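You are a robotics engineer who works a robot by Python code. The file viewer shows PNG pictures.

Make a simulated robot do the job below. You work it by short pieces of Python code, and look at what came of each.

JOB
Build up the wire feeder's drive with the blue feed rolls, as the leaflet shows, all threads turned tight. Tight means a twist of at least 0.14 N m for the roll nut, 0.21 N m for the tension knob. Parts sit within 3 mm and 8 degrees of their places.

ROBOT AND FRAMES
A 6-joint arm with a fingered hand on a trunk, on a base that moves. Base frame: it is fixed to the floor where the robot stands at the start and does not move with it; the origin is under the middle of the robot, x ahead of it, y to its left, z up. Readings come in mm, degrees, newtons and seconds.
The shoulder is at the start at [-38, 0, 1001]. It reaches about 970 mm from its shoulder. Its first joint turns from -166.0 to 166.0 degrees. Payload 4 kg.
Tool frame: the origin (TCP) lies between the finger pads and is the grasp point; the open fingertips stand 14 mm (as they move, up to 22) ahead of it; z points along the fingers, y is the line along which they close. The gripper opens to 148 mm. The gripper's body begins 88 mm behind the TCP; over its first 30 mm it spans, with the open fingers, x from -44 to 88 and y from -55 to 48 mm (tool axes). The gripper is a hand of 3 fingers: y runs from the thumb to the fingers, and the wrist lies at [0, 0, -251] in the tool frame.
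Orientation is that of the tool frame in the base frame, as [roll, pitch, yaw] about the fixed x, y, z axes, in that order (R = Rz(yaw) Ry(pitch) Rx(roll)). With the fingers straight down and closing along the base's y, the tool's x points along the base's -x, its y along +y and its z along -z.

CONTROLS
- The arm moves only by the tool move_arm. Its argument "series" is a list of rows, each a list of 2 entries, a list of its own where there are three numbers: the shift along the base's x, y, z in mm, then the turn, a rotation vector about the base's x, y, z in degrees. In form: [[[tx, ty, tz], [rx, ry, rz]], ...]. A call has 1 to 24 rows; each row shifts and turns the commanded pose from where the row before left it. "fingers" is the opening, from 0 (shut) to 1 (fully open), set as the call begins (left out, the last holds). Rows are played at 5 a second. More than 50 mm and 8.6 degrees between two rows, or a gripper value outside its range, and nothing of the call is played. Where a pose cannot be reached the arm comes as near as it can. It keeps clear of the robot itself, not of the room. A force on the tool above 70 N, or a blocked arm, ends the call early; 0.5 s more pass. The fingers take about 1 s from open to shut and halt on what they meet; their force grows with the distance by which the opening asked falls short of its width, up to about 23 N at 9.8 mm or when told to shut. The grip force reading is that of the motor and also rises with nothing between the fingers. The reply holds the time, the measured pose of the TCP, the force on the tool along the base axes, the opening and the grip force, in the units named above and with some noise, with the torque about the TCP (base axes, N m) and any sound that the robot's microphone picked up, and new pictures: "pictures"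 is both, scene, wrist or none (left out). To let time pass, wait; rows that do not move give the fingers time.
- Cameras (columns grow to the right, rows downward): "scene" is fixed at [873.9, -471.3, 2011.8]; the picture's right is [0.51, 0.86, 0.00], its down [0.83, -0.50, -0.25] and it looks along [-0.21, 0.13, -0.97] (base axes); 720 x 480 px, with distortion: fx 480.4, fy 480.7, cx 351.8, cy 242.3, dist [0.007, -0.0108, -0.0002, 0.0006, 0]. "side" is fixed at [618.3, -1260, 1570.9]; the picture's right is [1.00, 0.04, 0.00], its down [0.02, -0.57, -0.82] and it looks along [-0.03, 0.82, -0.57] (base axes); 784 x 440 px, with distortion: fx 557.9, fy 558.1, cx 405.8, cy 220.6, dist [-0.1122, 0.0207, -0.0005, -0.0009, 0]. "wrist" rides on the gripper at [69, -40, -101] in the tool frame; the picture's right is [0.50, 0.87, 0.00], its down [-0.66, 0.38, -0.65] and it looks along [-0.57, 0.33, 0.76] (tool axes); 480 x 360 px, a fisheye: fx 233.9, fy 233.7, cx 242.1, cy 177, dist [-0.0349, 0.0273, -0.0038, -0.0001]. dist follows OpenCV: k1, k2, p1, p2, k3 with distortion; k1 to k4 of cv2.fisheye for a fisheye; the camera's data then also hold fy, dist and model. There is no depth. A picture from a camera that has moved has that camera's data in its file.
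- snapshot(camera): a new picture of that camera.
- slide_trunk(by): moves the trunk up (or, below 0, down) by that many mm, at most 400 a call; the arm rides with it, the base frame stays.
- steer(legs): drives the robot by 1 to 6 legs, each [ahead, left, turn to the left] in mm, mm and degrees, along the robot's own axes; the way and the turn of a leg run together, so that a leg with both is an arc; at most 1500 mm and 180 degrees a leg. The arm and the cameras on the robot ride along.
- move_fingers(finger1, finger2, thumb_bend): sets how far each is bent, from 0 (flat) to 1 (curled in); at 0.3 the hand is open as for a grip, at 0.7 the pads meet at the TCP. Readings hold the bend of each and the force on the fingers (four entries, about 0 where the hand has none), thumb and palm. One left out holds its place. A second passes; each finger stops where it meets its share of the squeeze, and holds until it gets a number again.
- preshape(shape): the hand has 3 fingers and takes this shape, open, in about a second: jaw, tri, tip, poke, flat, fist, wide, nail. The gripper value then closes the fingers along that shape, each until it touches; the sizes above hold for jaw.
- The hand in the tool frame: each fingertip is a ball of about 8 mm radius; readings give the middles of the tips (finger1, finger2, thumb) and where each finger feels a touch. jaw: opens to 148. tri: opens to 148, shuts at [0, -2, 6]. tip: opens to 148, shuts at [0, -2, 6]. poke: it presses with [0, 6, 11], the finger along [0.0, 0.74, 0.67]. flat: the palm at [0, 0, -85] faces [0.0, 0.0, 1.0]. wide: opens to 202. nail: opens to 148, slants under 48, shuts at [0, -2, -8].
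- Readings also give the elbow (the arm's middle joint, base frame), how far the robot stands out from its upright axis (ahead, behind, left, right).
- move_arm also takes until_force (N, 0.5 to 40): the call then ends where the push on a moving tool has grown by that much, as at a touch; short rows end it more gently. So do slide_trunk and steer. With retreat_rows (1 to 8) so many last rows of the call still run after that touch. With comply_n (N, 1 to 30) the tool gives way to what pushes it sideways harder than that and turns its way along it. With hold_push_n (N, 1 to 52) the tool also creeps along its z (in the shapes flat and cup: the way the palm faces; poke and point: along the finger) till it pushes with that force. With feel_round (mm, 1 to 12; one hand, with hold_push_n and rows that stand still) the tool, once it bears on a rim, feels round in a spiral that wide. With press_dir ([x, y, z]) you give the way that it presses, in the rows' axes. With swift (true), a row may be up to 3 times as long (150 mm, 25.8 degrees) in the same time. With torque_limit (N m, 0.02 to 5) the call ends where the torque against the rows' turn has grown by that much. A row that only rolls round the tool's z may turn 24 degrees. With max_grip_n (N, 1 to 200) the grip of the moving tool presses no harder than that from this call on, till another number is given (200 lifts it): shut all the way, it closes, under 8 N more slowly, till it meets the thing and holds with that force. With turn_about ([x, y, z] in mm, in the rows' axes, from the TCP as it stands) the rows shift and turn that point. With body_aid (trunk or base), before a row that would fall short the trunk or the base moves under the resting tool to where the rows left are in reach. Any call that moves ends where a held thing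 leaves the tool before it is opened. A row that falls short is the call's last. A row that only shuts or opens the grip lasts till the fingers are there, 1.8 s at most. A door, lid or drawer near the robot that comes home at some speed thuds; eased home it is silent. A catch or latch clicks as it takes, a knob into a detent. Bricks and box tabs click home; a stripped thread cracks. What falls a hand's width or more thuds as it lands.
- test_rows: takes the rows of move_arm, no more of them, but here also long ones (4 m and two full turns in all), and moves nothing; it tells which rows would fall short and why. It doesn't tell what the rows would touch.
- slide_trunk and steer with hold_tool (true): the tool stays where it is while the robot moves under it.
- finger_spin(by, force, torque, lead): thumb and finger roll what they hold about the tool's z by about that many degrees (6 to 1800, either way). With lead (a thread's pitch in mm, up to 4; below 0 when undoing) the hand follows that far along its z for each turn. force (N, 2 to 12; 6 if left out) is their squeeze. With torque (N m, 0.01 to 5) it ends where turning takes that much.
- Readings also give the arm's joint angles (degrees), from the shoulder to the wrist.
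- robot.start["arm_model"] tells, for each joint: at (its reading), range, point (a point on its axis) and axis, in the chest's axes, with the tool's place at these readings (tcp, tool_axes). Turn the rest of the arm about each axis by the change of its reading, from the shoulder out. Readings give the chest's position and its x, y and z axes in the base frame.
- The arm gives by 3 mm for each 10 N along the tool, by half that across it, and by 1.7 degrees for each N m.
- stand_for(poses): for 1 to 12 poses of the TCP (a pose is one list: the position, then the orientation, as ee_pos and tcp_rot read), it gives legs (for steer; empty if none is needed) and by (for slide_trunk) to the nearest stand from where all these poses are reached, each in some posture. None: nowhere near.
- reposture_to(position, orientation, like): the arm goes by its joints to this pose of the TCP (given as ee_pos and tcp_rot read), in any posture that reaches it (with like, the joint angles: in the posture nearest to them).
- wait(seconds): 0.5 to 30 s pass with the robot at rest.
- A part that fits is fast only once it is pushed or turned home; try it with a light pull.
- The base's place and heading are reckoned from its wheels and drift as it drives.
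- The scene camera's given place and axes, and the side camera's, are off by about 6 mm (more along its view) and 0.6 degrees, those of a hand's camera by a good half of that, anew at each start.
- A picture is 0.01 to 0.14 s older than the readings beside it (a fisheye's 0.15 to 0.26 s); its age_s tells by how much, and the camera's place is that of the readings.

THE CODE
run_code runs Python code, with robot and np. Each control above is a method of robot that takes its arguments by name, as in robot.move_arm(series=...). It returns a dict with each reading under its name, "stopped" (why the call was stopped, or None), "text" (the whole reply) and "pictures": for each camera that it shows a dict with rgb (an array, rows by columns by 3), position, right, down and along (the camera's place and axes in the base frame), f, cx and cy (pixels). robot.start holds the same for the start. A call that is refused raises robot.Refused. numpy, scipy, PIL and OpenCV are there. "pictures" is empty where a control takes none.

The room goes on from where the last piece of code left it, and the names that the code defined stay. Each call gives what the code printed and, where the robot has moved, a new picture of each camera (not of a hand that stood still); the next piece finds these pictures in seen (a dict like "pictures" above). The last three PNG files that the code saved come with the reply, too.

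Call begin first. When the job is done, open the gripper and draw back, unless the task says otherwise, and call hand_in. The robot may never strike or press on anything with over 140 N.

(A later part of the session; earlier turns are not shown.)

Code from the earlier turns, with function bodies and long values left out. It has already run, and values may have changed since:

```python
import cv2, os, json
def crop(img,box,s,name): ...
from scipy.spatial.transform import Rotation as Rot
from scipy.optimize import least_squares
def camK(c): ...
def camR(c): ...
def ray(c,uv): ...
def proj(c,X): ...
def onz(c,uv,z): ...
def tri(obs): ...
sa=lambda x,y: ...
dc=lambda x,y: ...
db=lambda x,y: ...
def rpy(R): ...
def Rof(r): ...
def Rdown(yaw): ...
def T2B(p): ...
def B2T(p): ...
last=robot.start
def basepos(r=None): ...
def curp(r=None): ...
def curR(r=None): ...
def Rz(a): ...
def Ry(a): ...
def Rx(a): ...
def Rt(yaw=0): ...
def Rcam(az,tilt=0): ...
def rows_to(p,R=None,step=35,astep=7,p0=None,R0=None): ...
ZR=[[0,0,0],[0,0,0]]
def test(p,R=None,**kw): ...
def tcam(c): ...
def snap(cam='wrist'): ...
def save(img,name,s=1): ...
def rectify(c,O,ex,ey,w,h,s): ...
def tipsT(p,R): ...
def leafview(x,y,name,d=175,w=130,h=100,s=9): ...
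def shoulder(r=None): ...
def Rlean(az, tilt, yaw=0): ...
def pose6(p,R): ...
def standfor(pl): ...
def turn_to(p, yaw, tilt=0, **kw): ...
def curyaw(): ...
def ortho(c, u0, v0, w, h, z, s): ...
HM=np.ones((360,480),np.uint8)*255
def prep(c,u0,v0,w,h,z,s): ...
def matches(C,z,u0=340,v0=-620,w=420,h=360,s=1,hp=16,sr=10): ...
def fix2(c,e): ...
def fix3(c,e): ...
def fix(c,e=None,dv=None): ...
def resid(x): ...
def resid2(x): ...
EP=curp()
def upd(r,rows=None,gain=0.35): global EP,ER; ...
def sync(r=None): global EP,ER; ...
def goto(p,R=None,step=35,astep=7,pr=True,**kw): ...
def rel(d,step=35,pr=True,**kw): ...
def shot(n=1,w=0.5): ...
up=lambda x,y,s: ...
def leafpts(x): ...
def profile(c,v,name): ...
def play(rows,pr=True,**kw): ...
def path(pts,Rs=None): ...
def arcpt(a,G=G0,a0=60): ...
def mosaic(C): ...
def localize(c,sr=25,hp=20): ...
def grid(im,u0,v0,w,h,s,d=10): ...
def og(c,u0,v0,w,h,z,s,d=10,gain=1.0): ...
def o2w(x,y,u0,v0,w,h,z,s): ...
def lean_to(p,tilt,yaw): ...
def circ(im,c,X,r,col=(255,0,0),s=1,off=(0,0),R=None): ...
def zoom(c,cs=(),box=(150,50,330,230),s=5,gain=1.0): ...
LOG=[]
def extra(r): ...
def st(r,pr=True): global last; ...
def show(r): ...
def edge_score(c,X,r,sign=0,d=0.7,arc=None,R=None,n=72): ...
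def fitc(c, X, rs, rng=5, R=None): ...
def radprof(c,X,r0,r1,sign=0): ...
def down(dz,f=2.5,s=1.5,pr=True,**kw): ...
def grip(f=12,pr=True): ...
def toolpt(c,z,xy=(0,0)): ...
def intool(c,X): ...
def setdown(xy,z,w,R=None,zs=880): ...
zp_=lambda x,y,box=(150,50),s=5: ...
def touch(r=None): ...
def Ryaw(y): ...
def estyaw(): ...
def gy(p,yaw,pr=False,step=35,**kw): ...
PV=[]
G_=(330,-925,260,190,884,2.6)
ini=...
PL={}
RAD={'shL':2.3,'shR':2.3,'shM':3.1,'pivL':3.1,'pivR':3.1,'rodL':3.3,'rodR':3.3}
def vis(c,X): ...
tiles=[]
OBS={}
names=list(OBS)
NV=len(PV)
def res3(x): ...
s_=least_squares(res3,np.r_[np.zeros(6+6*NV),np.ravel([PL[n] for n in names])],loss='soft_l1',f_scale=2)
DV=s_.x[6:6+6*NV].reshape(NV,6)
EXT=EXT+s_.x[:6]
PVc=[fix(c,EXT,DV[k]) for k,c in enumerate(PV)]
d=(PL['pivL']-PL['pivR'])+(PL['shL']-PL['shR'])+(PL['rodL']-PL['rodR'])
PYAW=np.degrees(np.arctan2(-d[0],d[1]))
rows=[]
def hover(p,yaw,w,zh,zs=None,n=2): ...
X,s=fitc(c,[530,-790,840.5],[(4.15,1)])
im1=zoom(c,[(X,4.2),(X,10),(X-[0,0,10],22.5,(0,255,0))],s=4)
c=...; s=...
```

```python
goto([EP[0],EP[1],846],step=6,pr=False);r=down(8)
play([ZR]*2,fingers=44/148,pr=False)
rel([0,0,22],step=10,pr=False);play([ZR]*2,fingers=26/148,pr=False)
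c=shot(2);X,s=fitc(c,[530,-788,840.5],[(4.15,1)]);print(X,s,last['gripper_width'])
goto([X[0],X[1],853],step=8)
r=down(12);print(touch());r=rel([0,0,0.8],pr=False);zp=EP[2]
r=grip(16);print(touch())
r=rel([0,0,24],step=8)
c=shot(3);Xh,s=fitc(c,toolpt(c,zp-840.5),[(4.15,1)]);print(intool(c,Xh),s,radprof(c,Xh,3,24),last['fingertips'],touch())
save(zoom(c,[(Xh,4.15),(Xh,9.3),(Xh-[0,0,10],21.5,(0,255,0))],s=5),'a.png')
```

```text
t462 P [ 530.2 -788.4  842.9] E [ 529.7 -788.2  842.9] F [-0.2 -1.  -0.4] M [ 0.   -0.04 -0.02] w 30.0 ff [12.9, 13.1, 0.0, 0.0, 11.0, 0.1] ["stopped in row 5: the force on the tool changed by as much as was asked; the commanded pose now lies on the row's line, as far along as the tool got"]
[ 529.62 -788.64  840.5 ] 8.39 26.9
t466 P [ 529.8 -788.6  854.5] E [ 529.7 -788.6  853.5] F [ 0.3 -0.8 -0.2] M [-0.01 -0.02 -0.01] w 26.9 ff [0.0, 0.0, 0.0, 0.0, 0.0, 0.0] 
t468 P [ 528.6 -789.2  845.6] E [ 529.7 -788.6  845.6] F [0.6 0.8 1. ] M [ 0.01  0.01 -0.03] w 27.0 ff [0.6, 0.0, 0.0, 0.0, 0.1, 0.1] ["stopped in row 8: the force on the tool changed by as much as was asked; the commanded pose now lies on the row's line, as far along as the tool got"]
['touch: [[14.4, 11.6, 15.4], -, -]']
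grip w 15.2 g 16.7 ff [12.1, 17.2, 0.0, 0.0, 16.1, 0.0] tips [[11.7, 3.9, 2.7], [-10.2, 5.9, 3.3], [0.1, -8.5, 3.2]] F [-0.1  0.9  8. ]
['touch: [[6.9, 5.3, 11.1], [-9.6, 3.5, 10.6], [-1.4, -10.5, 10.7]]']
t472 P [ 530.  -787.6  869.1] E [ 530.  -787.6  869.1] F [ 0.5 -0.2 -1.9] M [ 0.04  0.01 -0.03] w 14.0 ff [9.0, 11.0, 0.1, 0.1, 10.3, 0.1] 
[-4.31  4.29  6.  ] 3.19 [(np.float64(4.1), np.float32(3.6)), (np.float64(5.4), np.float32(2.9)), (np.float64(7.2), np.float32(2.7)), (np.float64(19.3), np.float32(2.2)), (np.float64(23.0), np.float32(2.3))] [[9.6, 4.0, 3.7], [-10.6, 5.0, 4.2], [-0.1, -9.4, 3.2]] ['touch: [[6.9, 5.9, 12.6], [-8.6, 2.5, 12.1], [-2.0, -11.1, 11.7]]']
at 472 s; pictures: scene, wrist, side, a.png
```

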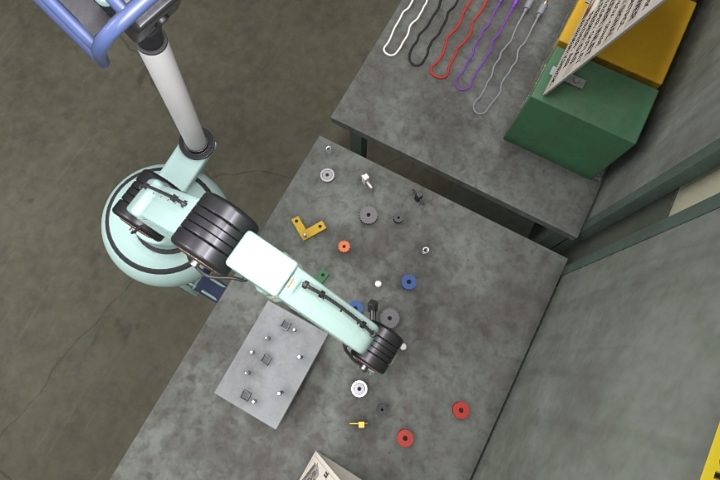

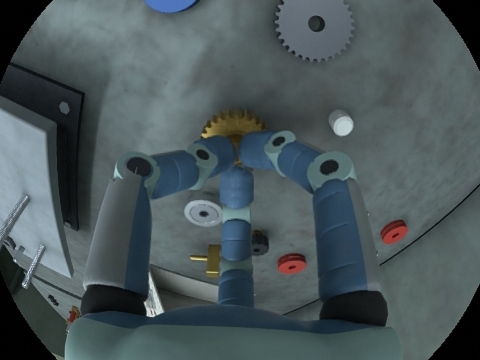

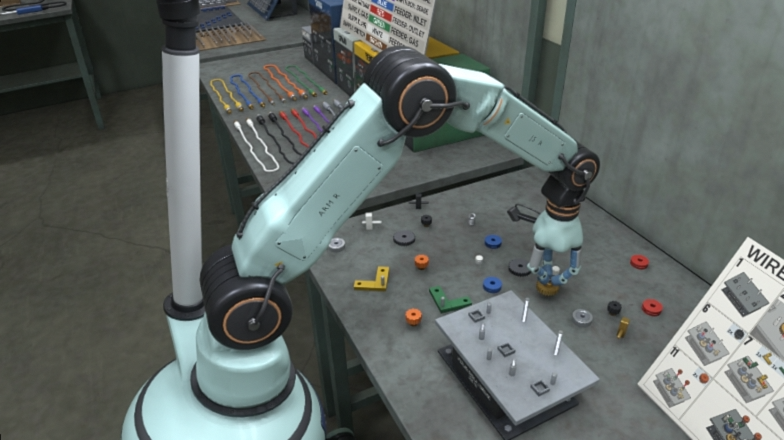

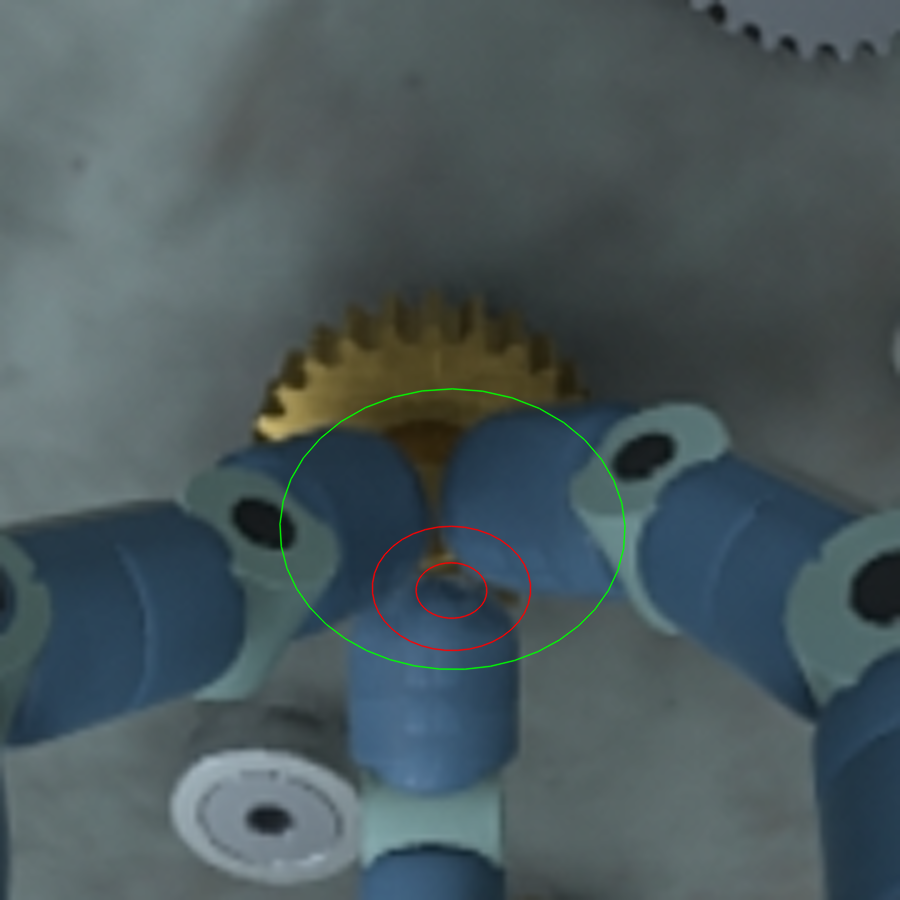

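```python
goto([EP[0],EP[1],852],step=6,pr=False);r=down(10)
play([ZR]*2,fingers=30/148,pr=False)
rel([0,0,20],step=10,pr=False)
def pick_flat(p,yaw,w,rs,ztop,gf=15,zh=None,zs=None,rng=5,smin=5,zg=None):
    global zpick
    c=hover(p,yaw,w,zh or ztop+25,zs=zs)
    X,s=fitc(c,[p[0],p[1],ztop],rs,rng=rng);print('found',X,s)
    ims=[zoom(c,[(X,k[0]) for k in rs],s=4)]
    if s<smin: save(ims[0],'a.png');return None
    if zg is None:
        goto([X[0],X[1],841],step=6,pr=False,until_force=3)
        r=down(8,pr=False);rel([0,0,0.8],pr=False)
    else: goto([X[0],X[1],zg],step=5,pr=False,until_force=3)
    zpick=EP[2]
    grip(gf);r=st(robot.wait(seconds=0.5),False)
    rel([0,0,26],step=8,pr=False)
    c=shot(3);Xh,s=fitc(c,toolpt(c,zpick-ztop),rs,rng=3);h=intool(c,Xh)
    print('zpick',round(zpick,1),'in hand',h,s,last['finger forces'],last['fingertips'],touch())
    ims.append(zoom(c,[(Xh,k[0]) for k in rs],s=4));save(np.hstack(ims),'a.png')
    return h
H=pick_flat([530,-788],-30,58,[(4.15,1)],840.5)
```

```text
t474 P [ 530.  -788.7  850.2] E [ 530.1 -788.1  850.2] F [0.5 0.8 0.5] M [-0.02 -0.02  0.  ] w 15.1 ff [10.8, 13.3, 0.0, 0.0, 10.4, 0.1] ["stopped in row 4: the force on the tool changed by as much as was asked; the commanded pose now lies on the row's line, as far along as the tool got"]
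found [ 527.35 -790.87  840.5 ] 5.54
t484 P [ 526.2 -791.3  834.7] E [ 527.5 -791.   834.7] F [-0.7  0.3  1.1] M [ 0.02  0.01 -0.02] w 58.2 ff [0.4, 0.0, 0.0, 0.0, 0.0, 0.1] ["stopped in row 6: the force on the tool changed by as much as was asked; the commanded pose now lies on the row's line, as far along as the tool got"]
grip w 36.6 g 15.1 ff [13.1, 13.3, 0.1, 0.0, 12.8, 0.0] tips [[23.1, 13.3, 4.8], [-22.9, 13.5, 4.2], [0.4, -24.2, 5.0]] F [-0.1 -0.1 -0.1]
zpick 835.4 in hand [-0.1   1.27 -5.1 ] 7.05 [13.1, 13.2, 0.0, 0.1, 12.7, 0.0] [[23.1, 13.3, 4.8], [-22.9, 13.5, 4.2], [0.4, -24.2, 5.0]] ['touch: [[18.7, 11.1, 4.8], [-18.5, 10.9, 5.5], [-0.3, -18.9, 4.2]]']
at 488 s; pictures: scene, wrist, side, a.png
```

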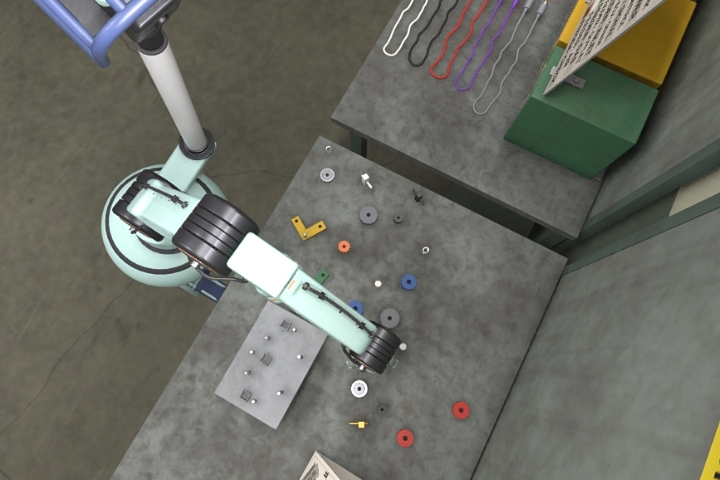

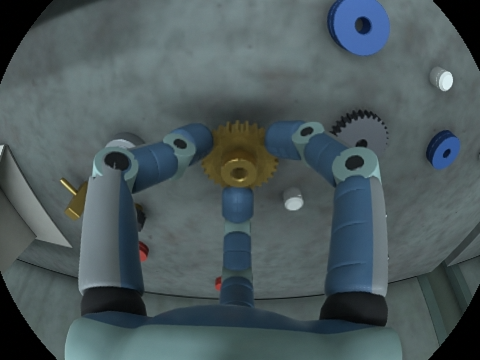

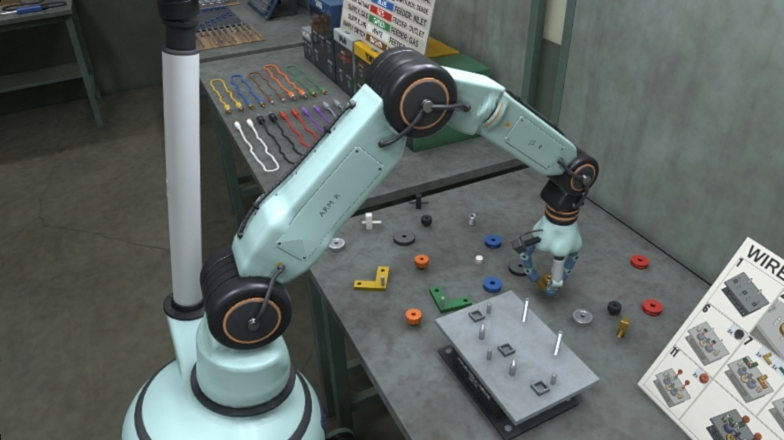

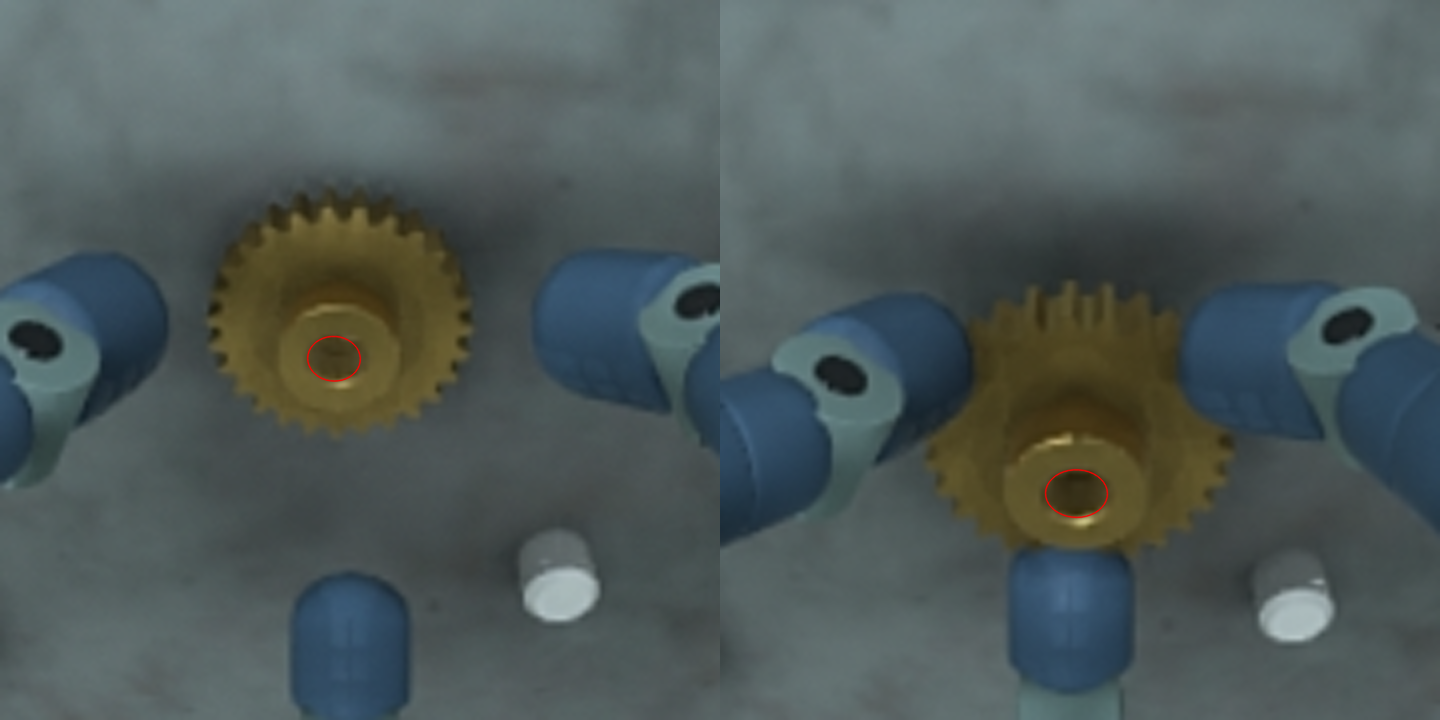

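```python
def over(X,H,yaw,z,zs=975):
    R=Rt(yaw);t=np.r_[X[:2],z]-np.r_[(R@np.r_[H[:2],0])[:2],0]
    if np.linalg.norm(EP[:2]-t[:2])>15:
        if EP[2]<zs-1: goto([EP[0],EP[1],zs],step=25,pr=False)
        gy([t[0],t[1],max(zs,z)],yaw,step=25)
    goto(t,R,step=15,pr=False)
    return t
def settle(t,R=None,n=3):
    for i in range(n):
        goto(np.array(t)+[0,0,1.5 if i%2==0 else 0],R,pr=False)
    goto(t,R,pr=False)
def checkpin(c,n,rng=2.5,X=None,r=None):
    X=PL[n] if X is None else X
    Y,s=fitc(c,X,[(r or RAD[n],0)],rng=rng);return Y,s
H=np.array([0,1.4,-5.1])
t=over(PL['shM'],H,-30,975);settle(t,Rt(-30))
c=shot(3)
for n in ('shM','shL','shR'): Y,s=checkpin(c,n);print(n,Y-PL[n],s)
Xh,s=fitc(c,toolpt(c,-5.1),[(4.15,1)],rng=3);print(intool(c,Xh),s)
save(zoom(c,[(PL['shM'],3.1),(PL['shL'],2.3),(PL['shR'],2.3),(Xh,4.15)],box=(130,60,350,220),s=6),'a.png')
```

```text
t492 P [ 320.1 -909.9  975.6] E [ 320.1 -909.9  975.6] F [-0.2  0.1  0.2] M [-0.01  0.01  0.03] w 9.3 ff [0.2, 0.0, 0.0, 0.0, 0.1, 0.0] ['stopped in row 11: the held thing left the tool; the commanded pose is now the measured one']
shM [ 0.42 -0.47  0.  ] 5.99
shL [-2.74  1.21  0.  ] 8.7
shR [-1.43  2.48  0.  ] 5.79
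[ 2.59 -2.13 -5.1 ] 2.44
at 496 s; pictures: scene, wrist, side, a.png
```

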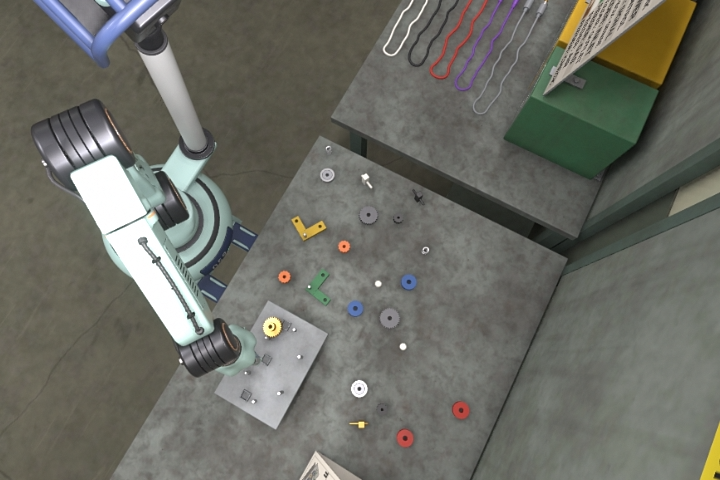

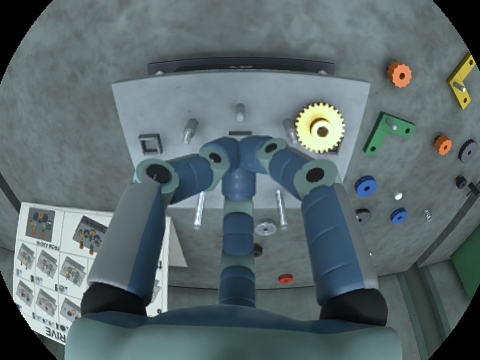

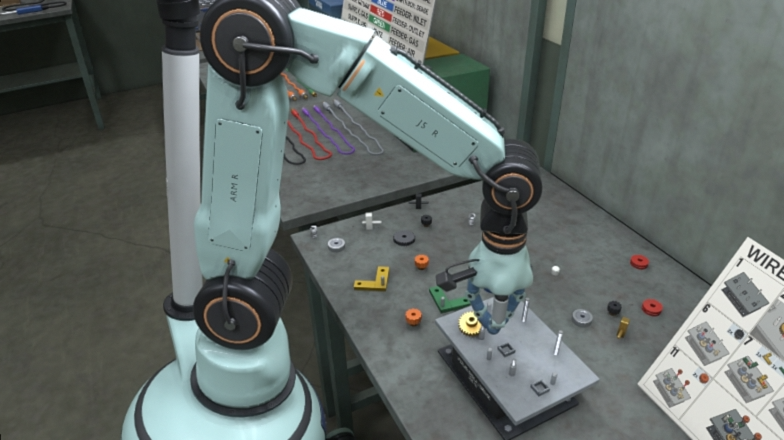

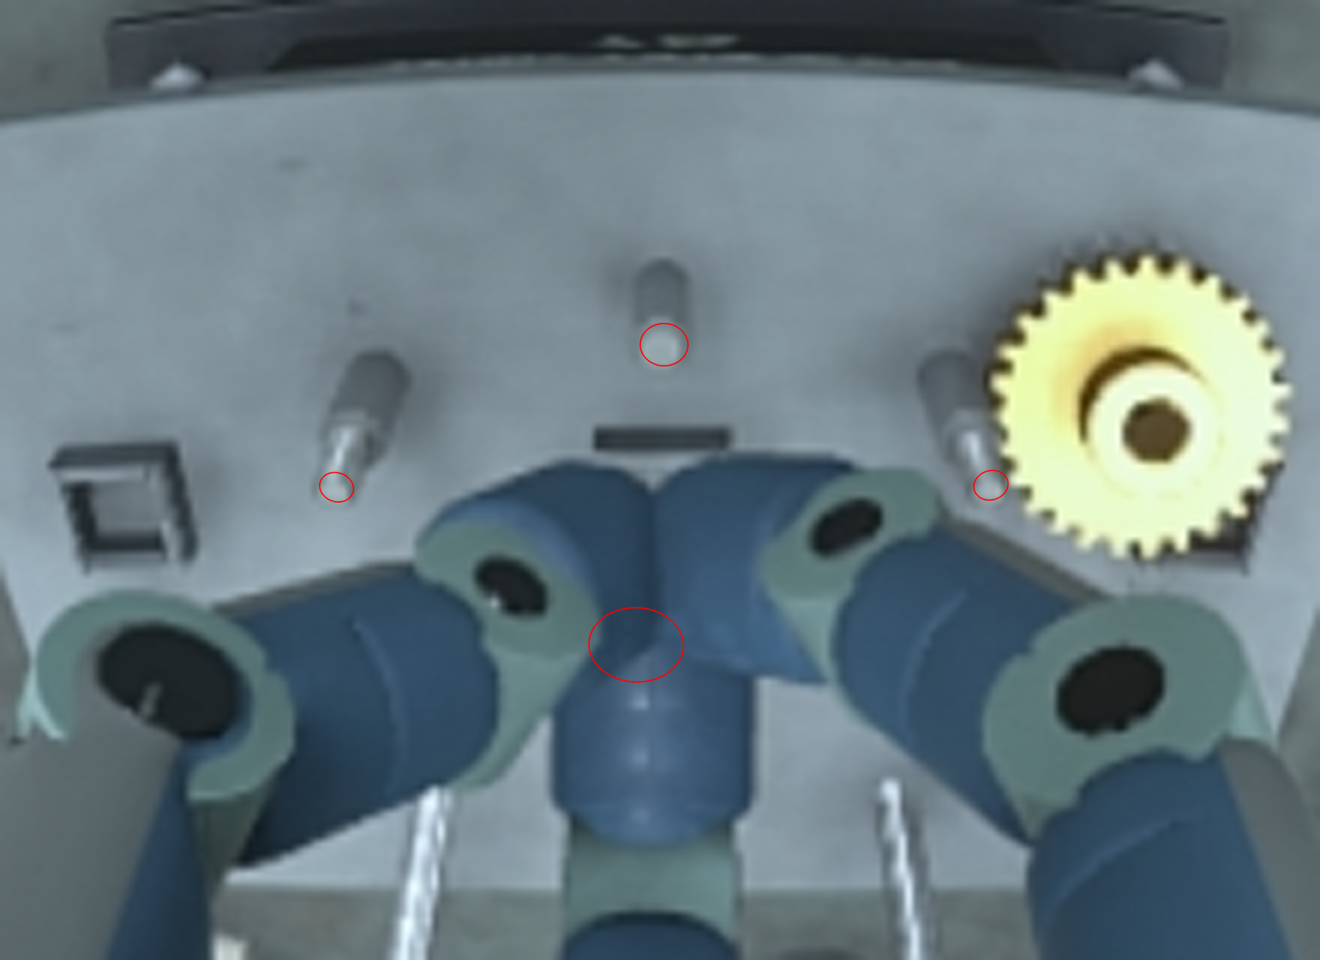

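```python
for t_ in LOG[-12:]:
    if 'left the tool' in t_ or 'sound' in t_: print(t_);print('--')
play([ZR],fingers=1.0,pr=False)
gy([340,-850,975],-30);cA=shot(2)
gy([330,-850,970],-110);cB=shot(2)
save(np.hstack([zoom(k,box=(150,0,330,180),s=4) for k in (cA,cB)]),'a.png')
s=snap('side');crop(s['rgb'],(430,290,560,380),8,'b.png')
```

```text
t: 492.5
ee_pos: [737.6, -621.6, 975.6]
tcp_rot: [179.7, 0.1, -179.5]
wrist_force: [-0.2, 0.0, 0.2]
ft_torque: [-0.01, 0.0, 0.03]
gripper_width: 9.3
grip_force: 0.1
shape: tip
bend: [0.66, 0.66, 0.68]
finger forces: [0.2, 0.0, 0.0, 0.0, 0.1, 0.0]
fingertips: [[13.3, 6.8, 5.8], [-14.2, 8.1, 6.0], [1.1, -14.1, 5.7]]
joint angles: [27.7, -3.4, 0.0, 118.6, 6.4, 55.3, -90.1]
elbow: [428.6, -628.0, 1393.1]
joints allow a turn about the tool's z of: [260.0, -80.0]
trunk travel left (down, up): [-175.0, 142.0]
robot x, y, heading: [387.3, -648.8, 31.5]
stands out: [370.0, 313.0, 353.0, 260.0]
chest position: [330.8, -682.6, 1030.7]
chest axes: [[0.8397, 0.5097, -0.1874], [-0.5189, 0.8548, 0.0], [0.1602, 0.0972, 0.9823]]
stopped in row 11: the held thing left the tool; the commanded pose is now the measured one
--
at 502 s; pictures: scene, wrist, side, a.png, b.png
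```

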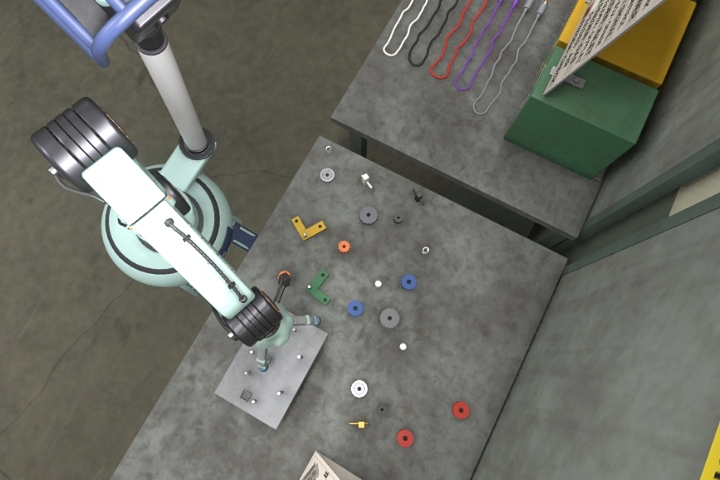

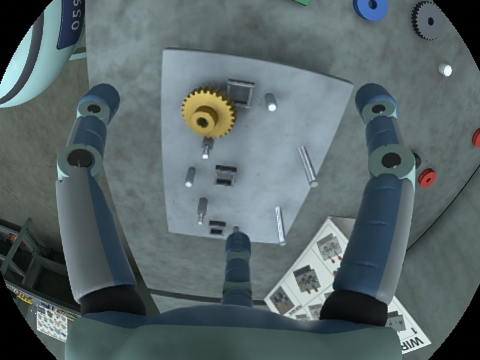

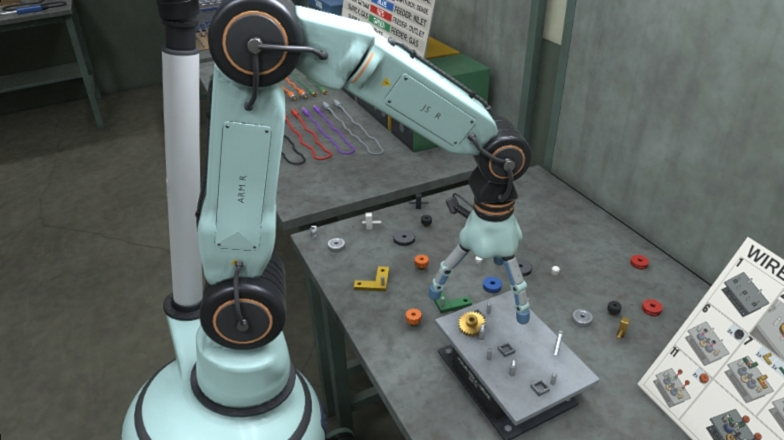

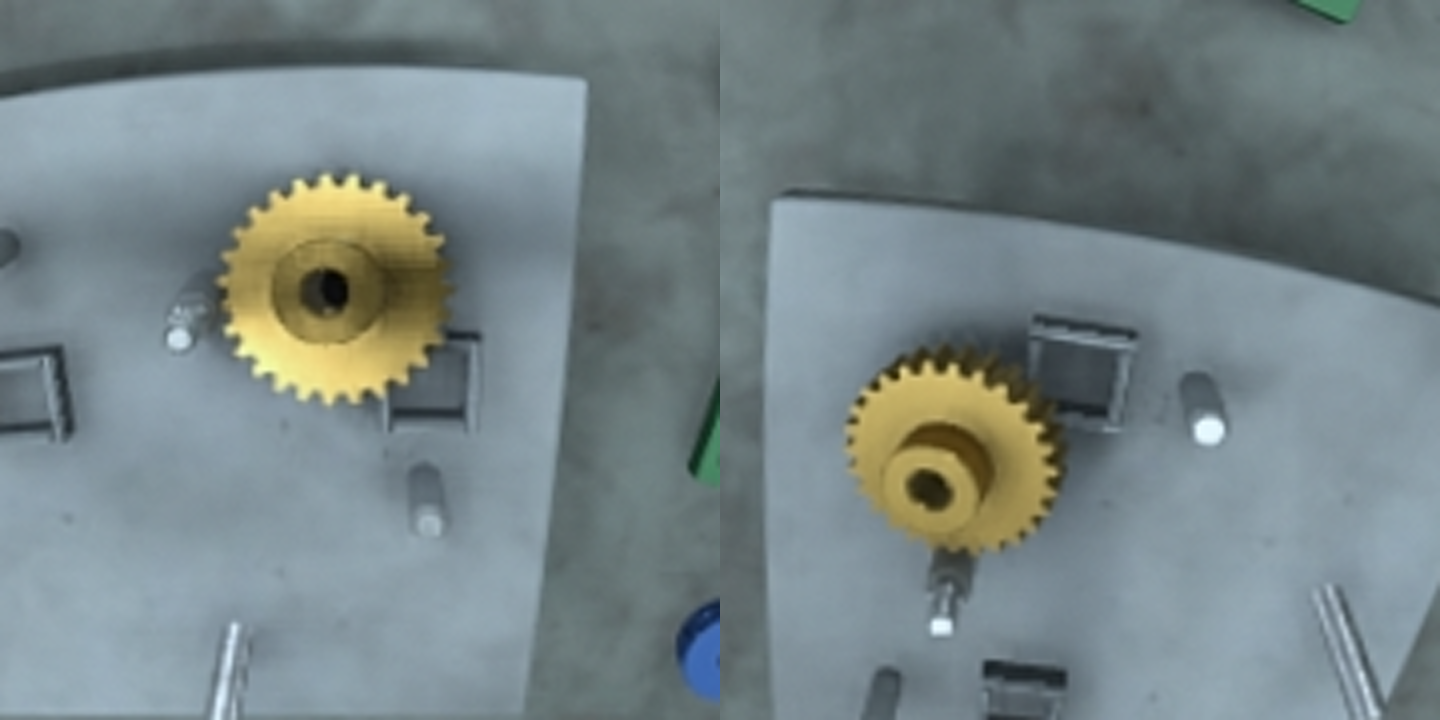

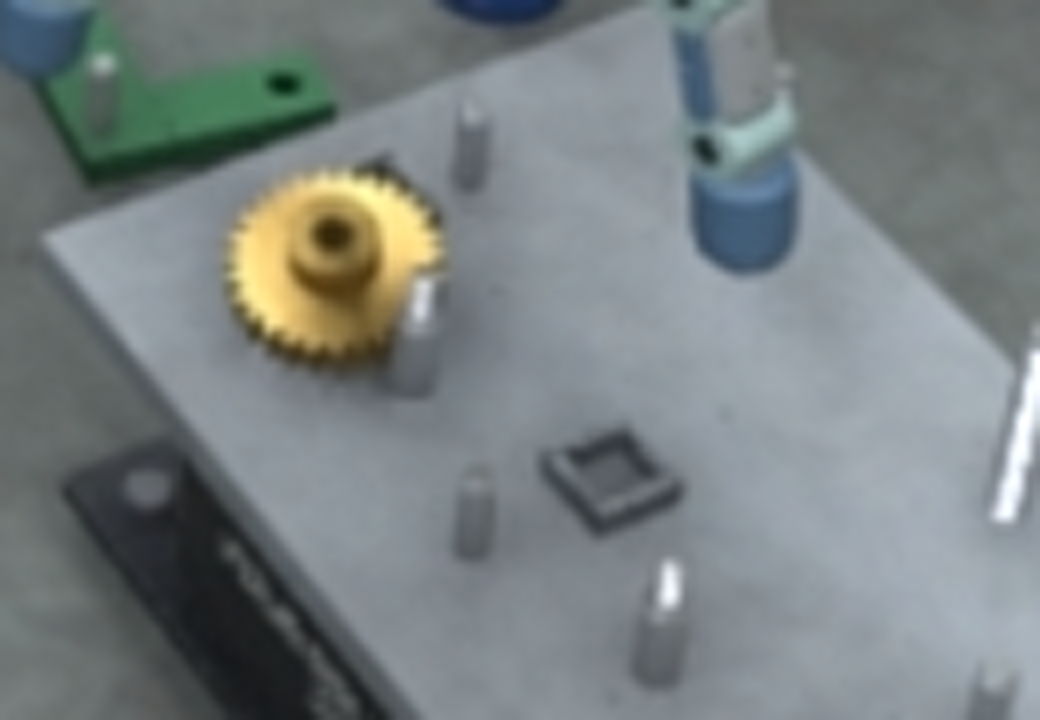

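```python
zA=lambda x,y:zp_(x,y,(150,0),4)
rimA=[(340,173),(297,181),(252,207),(224,250),(218,310),(250,372),(305,403),(357,404),(405,384),(441,335),(454,287),(447,240),(410,197)]
rimB=[(932,360),(882,376),(852,412),(847,448),(862,500),(905,541),(955,555),(1003,549),(1043,520),(1061,478),(1053,432),(1022,391),(980,367)]
def pose_res(x):
    R=Rot.from_rotvec([x[3],x[4],0],degrees=True).as_matrix();n=R[:,2];C=x[:3];o=[]
    for c,pts,dx in ((cA,rimA,0),(cB,rimB,720)):
        for px,py in pts:
            d=ray(c,zA(px-dx,py));Q=c['position']+d*((C-c['position'])@n)/(d@n);o.append(np.linalg.norm(Q-C)-x[5])
    o+=list((proj(cA,C+x[6]*n)-zA(326,291))*2)+list((proj(cB,C+x[6]*n)-zA(930-720,489))*2)
    o.append((x[6]-10.5)*0.5)
    return o
s_=least_squares(pose_res,[305,-853,902,0,0,21.5,10]);print(s_.x,np.std(s_.fun))
PC=s_.x[:3];RP=Rot.from_rotvec([s_.x[3],s_.x[4],0],degrees=True).as_matrix();print('axis',RP[:,2])
for nm,X in (('shL',PL['shL']),('sock',PL['sqL']),('pivL',PL['pivL'])):
    d=X-PC;print(nm,np.degrees(np.arctan2(d[1],d[0])),np.hypot(d[0],d[1]))
```

```text
[ 305.41 -854.15  905.13    4.27  -11.59   22.42   10.77] 0.4445435534289959
axis [-0.2  -0.07  0.98]
shL -83.50020782429235 26.658715176495818
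sock 39.54039606167291 29.679936265535904
pivL 21.86895475604345 50.584977333484346
at 502 s; pictures: none, as the robot has not moved
```

```python
Rg=Rot.from_rotvec(np.array([4.27,-11.59,0])*0.58,degrees=True).as_matrix()@Rt(-52)
n=-Rg[:,2];Cg=PC-RP[:,2]*5
gy(np.r_[(Cg+n*60)[:2],975],-52,fingers=54/148)
goto(Cg+n*40,Rg,step=15,pr=False)
c=shot(2);im1=zoom(c,[(PC,22.4,(255,0,0),RP),(PC+10.7*RP[:,2],4.15,(255,0,0),RP)],s=4)
goto(Cg+n*14,Rg,step=5,until_force=3)
r=play([[list(T2B(-n*1.2)),[0,0,0]]]*8,until_force=2.5);print(touch())
r=rel(n*0.6,pr=False);print('depth',(EP-Cg)@n)
grip(12);print(touch())
rel([0,0,12],step=3)
c=shot(2);print(last['fingertips'],touch())
save(np.hstack([im1,zoom(c,s=4)]),'a.png')
```

```text
t507 P [ 304.4 -854.5  914.1] E [ 304.6 -854.4  914.1] F [-0.2  0.7  0.2] M [ 0.01  0.03 -0.01] w 54.1 ff [0.0, 0.0, 0.1, 0.1, 0.1, 0.0] 
t509 P [ 304.4 -854.2  909.1] E [ 304.4 -854.2  909.1] F [ 0.1 -0.1  1.6] M [ 0.01 -0.01 -0.02] w 54.1 ff [0.0, 0.0, 0.1, 0.1, 0.7, 0.0] ["stopped in row 6: the force on the tool changed by as much as was asked; the commanded pose now lies on the row's line, as far along as the tool got"]
['touch: [-, -, [5.2, -37.8, 15.0]]']
depth 9.92096283874745
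grip w 35.8 g 11.6 ff [9.6, 9.6, 0.0, 0.0, 13.1, 0.0] tips [[21.9, 12.7, 5.2], [-22.2, 10.5, 5.0], [0.1, -19.8, 3.0]] F [-0.3  0.7  6.4]
['touch: [[17.4, 10.5, 5.6], [-18.7, 8.3, 6.9], [0.7, -19.8, 10.3]]']
t512 P [ 303.2 -853.4  921.2] E [ 303.9 -853.9  921.7] F [-0.3 -0.2 -1.2] M [0. 0. 0.] w 35.3 ff [9.3, 9.3, 0.1, 0.0, 8.1, 0.0] 
[[21.9, 11.0, 4.8], [-21.6, 9.4, 4.7], [0.4, -21.3, 4.4]] ['touch: [[17.4, 7.9, 6.1], [-17.5, 7.2, 6.4], [-1.8, -21.8, 13.2]]']
at 513 s; pictures: scene, wrist, side, a.png
```

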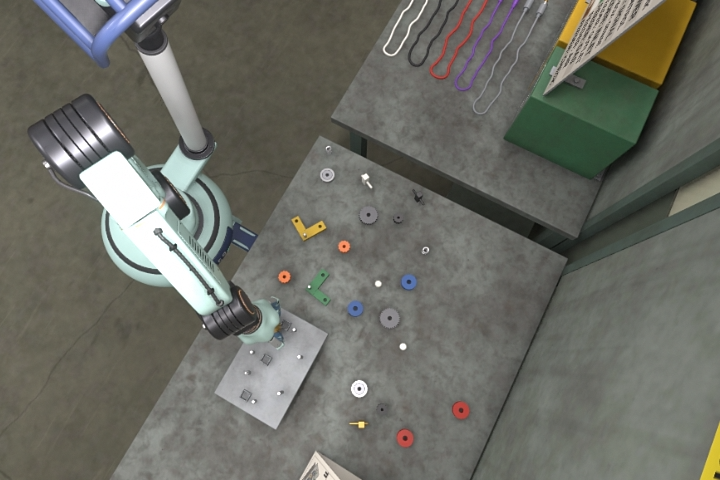

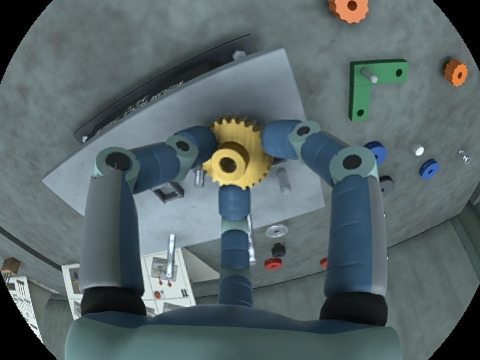

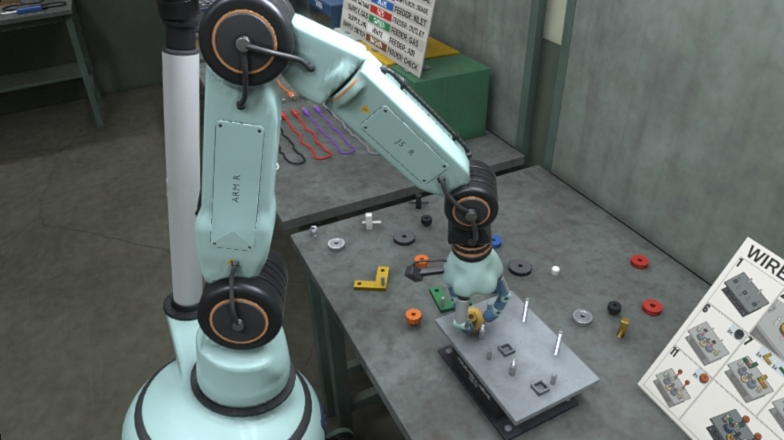

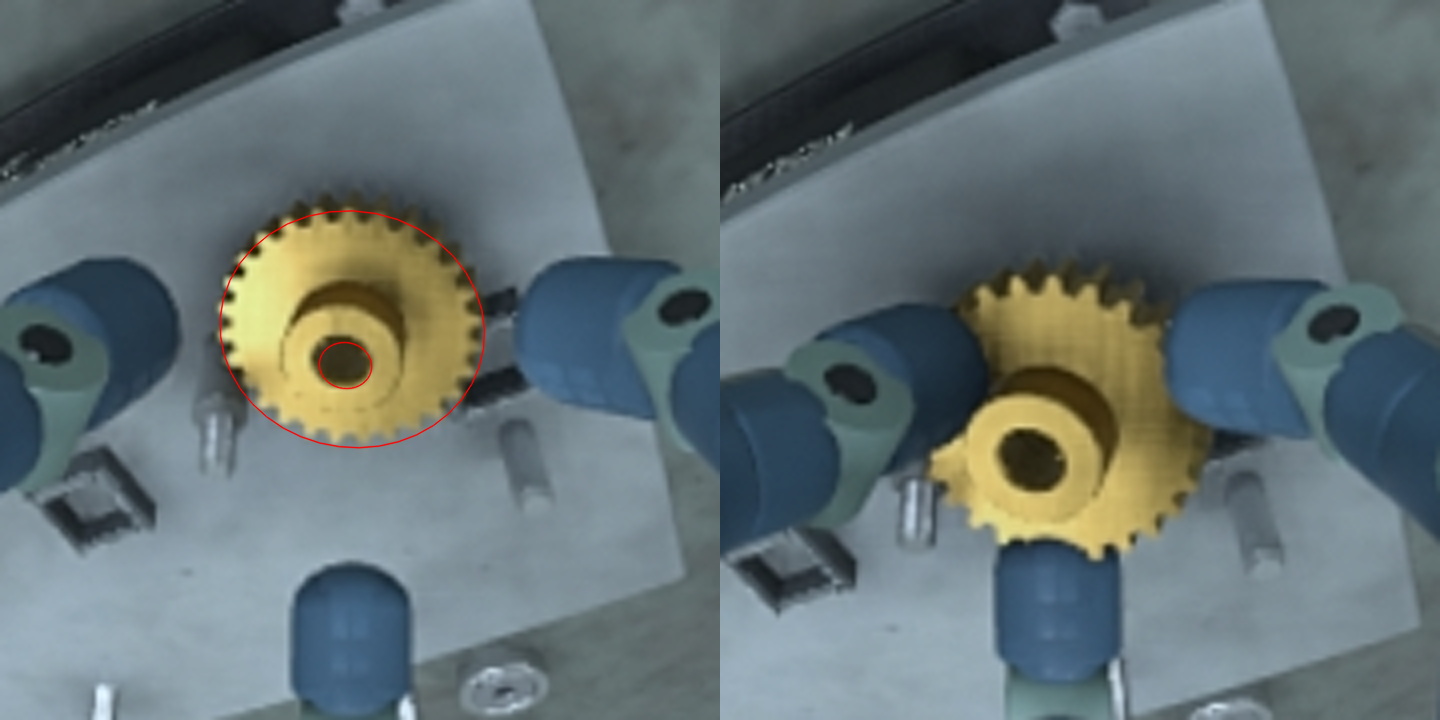

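```python
goto([288,-838,EP[2]],step=3)
r=down(18,f=2);print(touch())
play([ZR]*2,fingers=54/148,pr=False)
goto([EP[0],EP[1],940],step=8,pr=False)
goto([288,-838,935],Rt(-30),fingers=58/148,pr=False)
c=shot(3);X,s=fitc(c,[288,-838,907.5],[(4.15,1),(9.5,0)],rng=8);print(X,s,radprof(c,X,3,24))
im1=zoom(c,[(X,4.15),(X,9.5),(X-[0,0,10.5],22)],s=4)
gy([288,-838,935],-120);c2=shot(3);X2,s=fitc(c2,X,[(4.15,1),(9.5,0)],rng=4);print(X2,s)
print(tri([(c,proj(c,X)),(c2,proj(c2,X2))]))
save(np.hstack([im1,zoom(c2,[(X2,4.15),(X2,9.5),(X2-[0,0,10.5],22)],s=4)]),'a.png')
```

```text
t515 P [ 289.  -838.7  920.9] E [ 288.3 -838.3  921.4] F [-0.4  0.8 -1.8] M [0.01 0.04 0.  ] w 35.0 ff [9.5, 8.9, 0.0, 0.0, 8.5, 0.0] 
t517 P [ 289.9 -838.8  913.5] E [ 288.3 -838.3  913.5] F [-0.6  0.4 -0.7] M [-0.02  0.05  0.01] w 35.6 ff [9.2, 8.7, 0.0, 0.1, 9.2, 0.1] ["stopped in row 8: the force on the tool changed by as much as was asked; the commanded pose now lies on the row's line, as far along as the tool got"]
['touch: [[17.2, 8.6, 6.9], [-18.4, 8.0, 6.0], [-0.9, -22.3, 11.3]]']
[ 290.15 -839.52  907.5 ] 12.49 [(np.float64(4.4), np.float32(7.1))]
[ 289.35 -840.15  907.5 ] 16.31
(array([ 289.39, -839.46,  908.65]), [0.0, 0.0])
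at 524 s; pictures: scene, wrist, side, a.png
```

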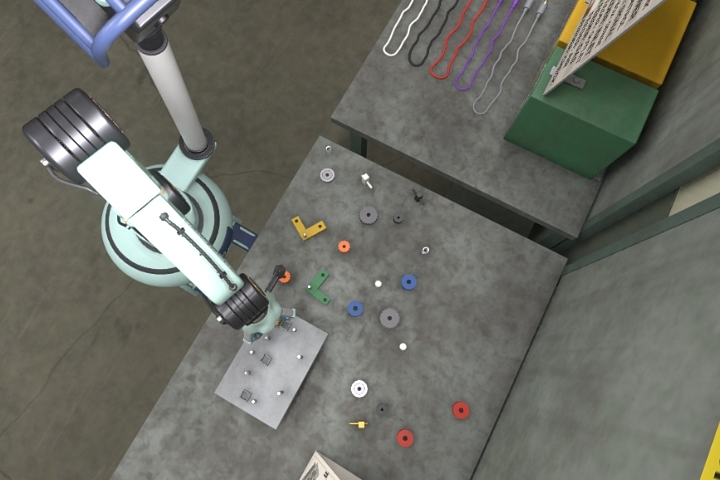

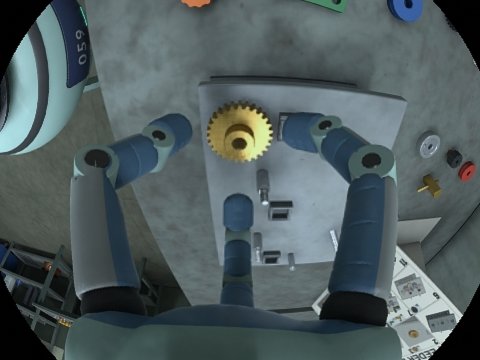

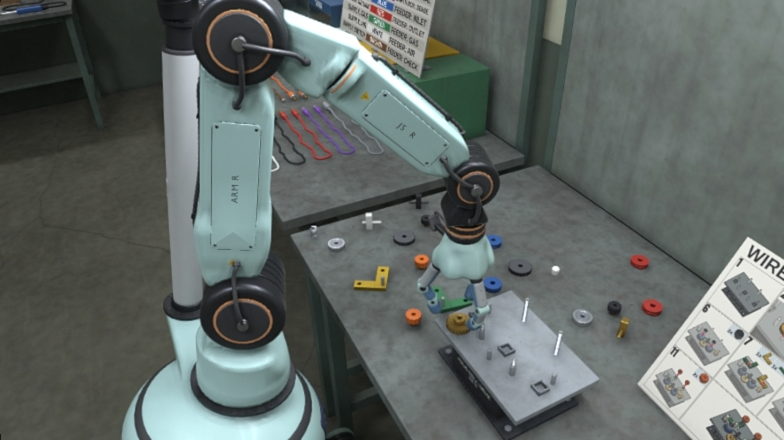

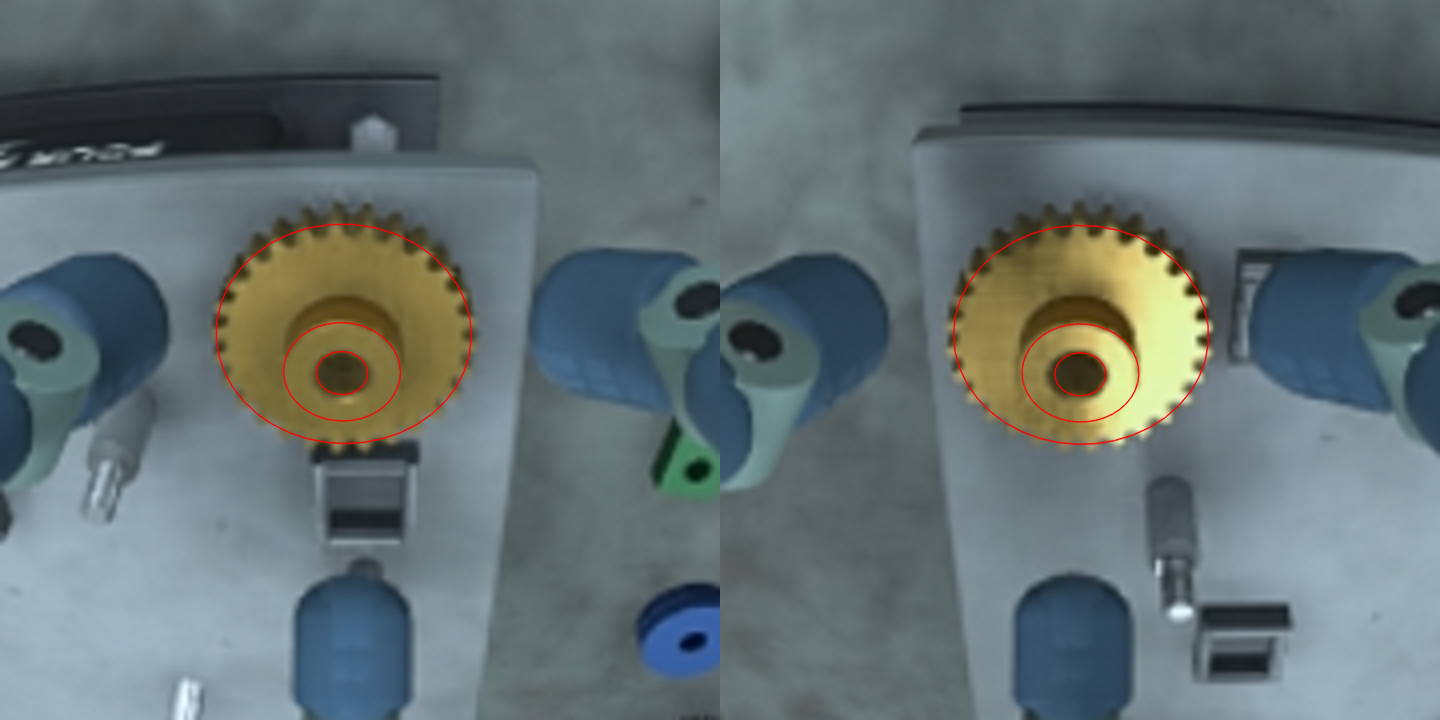

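```python
sync(robot.preshape(shape='nail')) if False else None
goto([289.4,-839.5,975],Rt(-60),pr=False)
st(robot.preshape(shape='nail'),False)
play([ZR],fingers=50/148,pr=False);r=st(robot.wait(seconds=0.6));print(r['fingertips'])
goto([289.4,-839.5,915],step=15,pr=False)
c=shot(2);X,s=fitc(c,[289.4,-839.5,908.6],[(4.3,1),(9.5,0)],rng=3);print(X,s);im1=zoom(c,[(X,4.3)],s=4,box=(150,80,330,260))
goto([X[0],X[1],897],step=4,until_force=3)
r=down(12,f=3);print(touch(),r['fingertips'])
r=play([ZR]*6,fingers=0.0,max_grip_n=12,hold_push_n=3);print(touch(),r['fingertips'])
sync(robot.wait(seconds=0.5));zpick=EP[2];print(EP)
rel([0,0,7],step=2)
for i in range(5):
    r=st(robot.wait(seconds=2),False);print(r['gripper_width'],r['finger forces'],r['fingertips'],touch())
    c=shot(2);Xh,s=fitc(c,toolpt(c,zpick-908.6),[(4.3,1)],rng=3);print(intool(c,Xh),s)
save(np.hstack([im1,zoom(c,[(Xh,4.3)],s=4,box=(150,80,330,260))]),'a.png')
```

```text
t530 P [ 290.4 -839.3  976. ] E [ 290.  -839.4  975.6] F [-0.1 -0.1  0.1] M [-0.03  0.02  0.  ] w 49.9 ff [0.0, 0.0, 0.1, 0.0, 0.1, 0.1] 
[[28.5, 16.1, -7.3], [-28.2, 17.1, -7.0], [0.6, -32.6, -6.7]]
[ 290.04 -839.5   908.6 ] 10.96
t534 P [ 289.8 -839.5  896.7] E [ 290.  -839.5  896.9] F [-0.4  0.5  0. ] M [ 0.   -0.04  0.04] w 49.9 ff [0.0, 0.0, 0.0, 0.0, 0.0, 0.1] 
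t535 P [ 289.2 -839.1  891.8] E [ 290.  -839.5  891.8] F [-0.5 -0.6  0.5] M [-0.    0.01  0.05] w 49.8 ff [0.8, 0.0, 0.1, 0.0, 0.3, 0.0] ["stopped in row 6: the force on the tool changed by as much as was asked; the commanded pose now lies on the row's line, as far along as the tool got"]
['touch: [[24.2, 15.5, 2.5], -, -]'] [[29.1, 16.4, -6.8], [-28.2, 17.1, -7.0], [0.6, -32.6, -6.7]]
t538 P [ 289.3 -839.5  889.2] E [ 290.  -839.5  891.8] F [-0.1  0.   3. ] M [-0.    0.04  0.03] w 36.4 ff [12.3, 11.7, 0.0, 0.0, 9.9, 0.2] 
['touch: [[17.4, 10.8, -8.0], [-18.5, 10.6, -7.9], [-1.3, -20.4, -7.2]]'] [[22.8, 13.4, -9.5], [-22.5, 12.2, -9.3], [0.1, -25.4, -9.9]]
[ 289.18 -839.42  889.2 ]
t540 P [ 289.2 -840.4  895.4] E [ 289.2 -839.7  895.9] F [ 0.   0.4 -1.5] M [ 0.01  0.01 -0.02] w 36.0 ff [11.7, 11.6, 0.0, 0.1, 9.1, 0.1] 
35.8 [11.4, 12.3, 0.1, 0.0, 8.4, 0.1] [[22.5, 13.4, -8.1], [-21.8, 13.4, -8.3], [0.1, -25.4, -9.9]] ['touch: [[18.0, 11.5, -8.6], [-16.8, 11.2, -7.6], [-0.6, -19.4, -8.2]]']
[  0.57   0.77 -19.4 ] 5.36
35.3 [11.3, 11.8, 0.0, 0.0, 7.4, 0.0] [[22.1, 13.9, -8.1], [-21.9, 14.4, -7.8], [-0.7, -24.8, -7.5]] ['touch: [[17.9, 11.8, -8.0], [-16.4, 11.8, -8.0], [-0.7, -18.8, -8.4]]']
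[  0.57   0.62 -19.4 ] 5.01
35.3 [11.4, 11.8, 0.1, 0.0, 7.4, 0.0] [[22.1, 13.9, -8.1], [-21.9, 14.4, -7.8], [-0.7, -24.8, -7.5]] ['touch: [[18.9, 10.9, -7.7], [-16.4, 12.3, -7.4], [0.0, -18.9, -7.8]]']
[  0.57   0.62 -19.4 ] 5.17
35.1 [12.4, 12.0, 0.0, 0.0, 7.2, 0.0] [[22.8, 13.4, -7.6], [-21.9, 14.4, -7.8], [-0.7, -24.8, -7.5]] ['touch: [[18.6, 12.4, -6.8], [-17.0, 11.3, -8.2], [0.3, -19.0, -7.9]]']
[  0.53   0.69 -19.4 ] 5.02
35.1 [12.5, 12.0, 0.1, 0.1, 7.2, 0.0] [[22.8, 13.4, -7.6], [-21.9, 14.4, -7.8], [-0.7, -24.8, -7.5]] ['touch: [[17.9, 12.6, -7.7], [-17.0, 12.0, -7.4], [0.0, -19.3, -8.2]]']
[  0.59   0.73 -19.4 ] 5.02
at 552 s; pictures: scene, wrist, side, a.png
```

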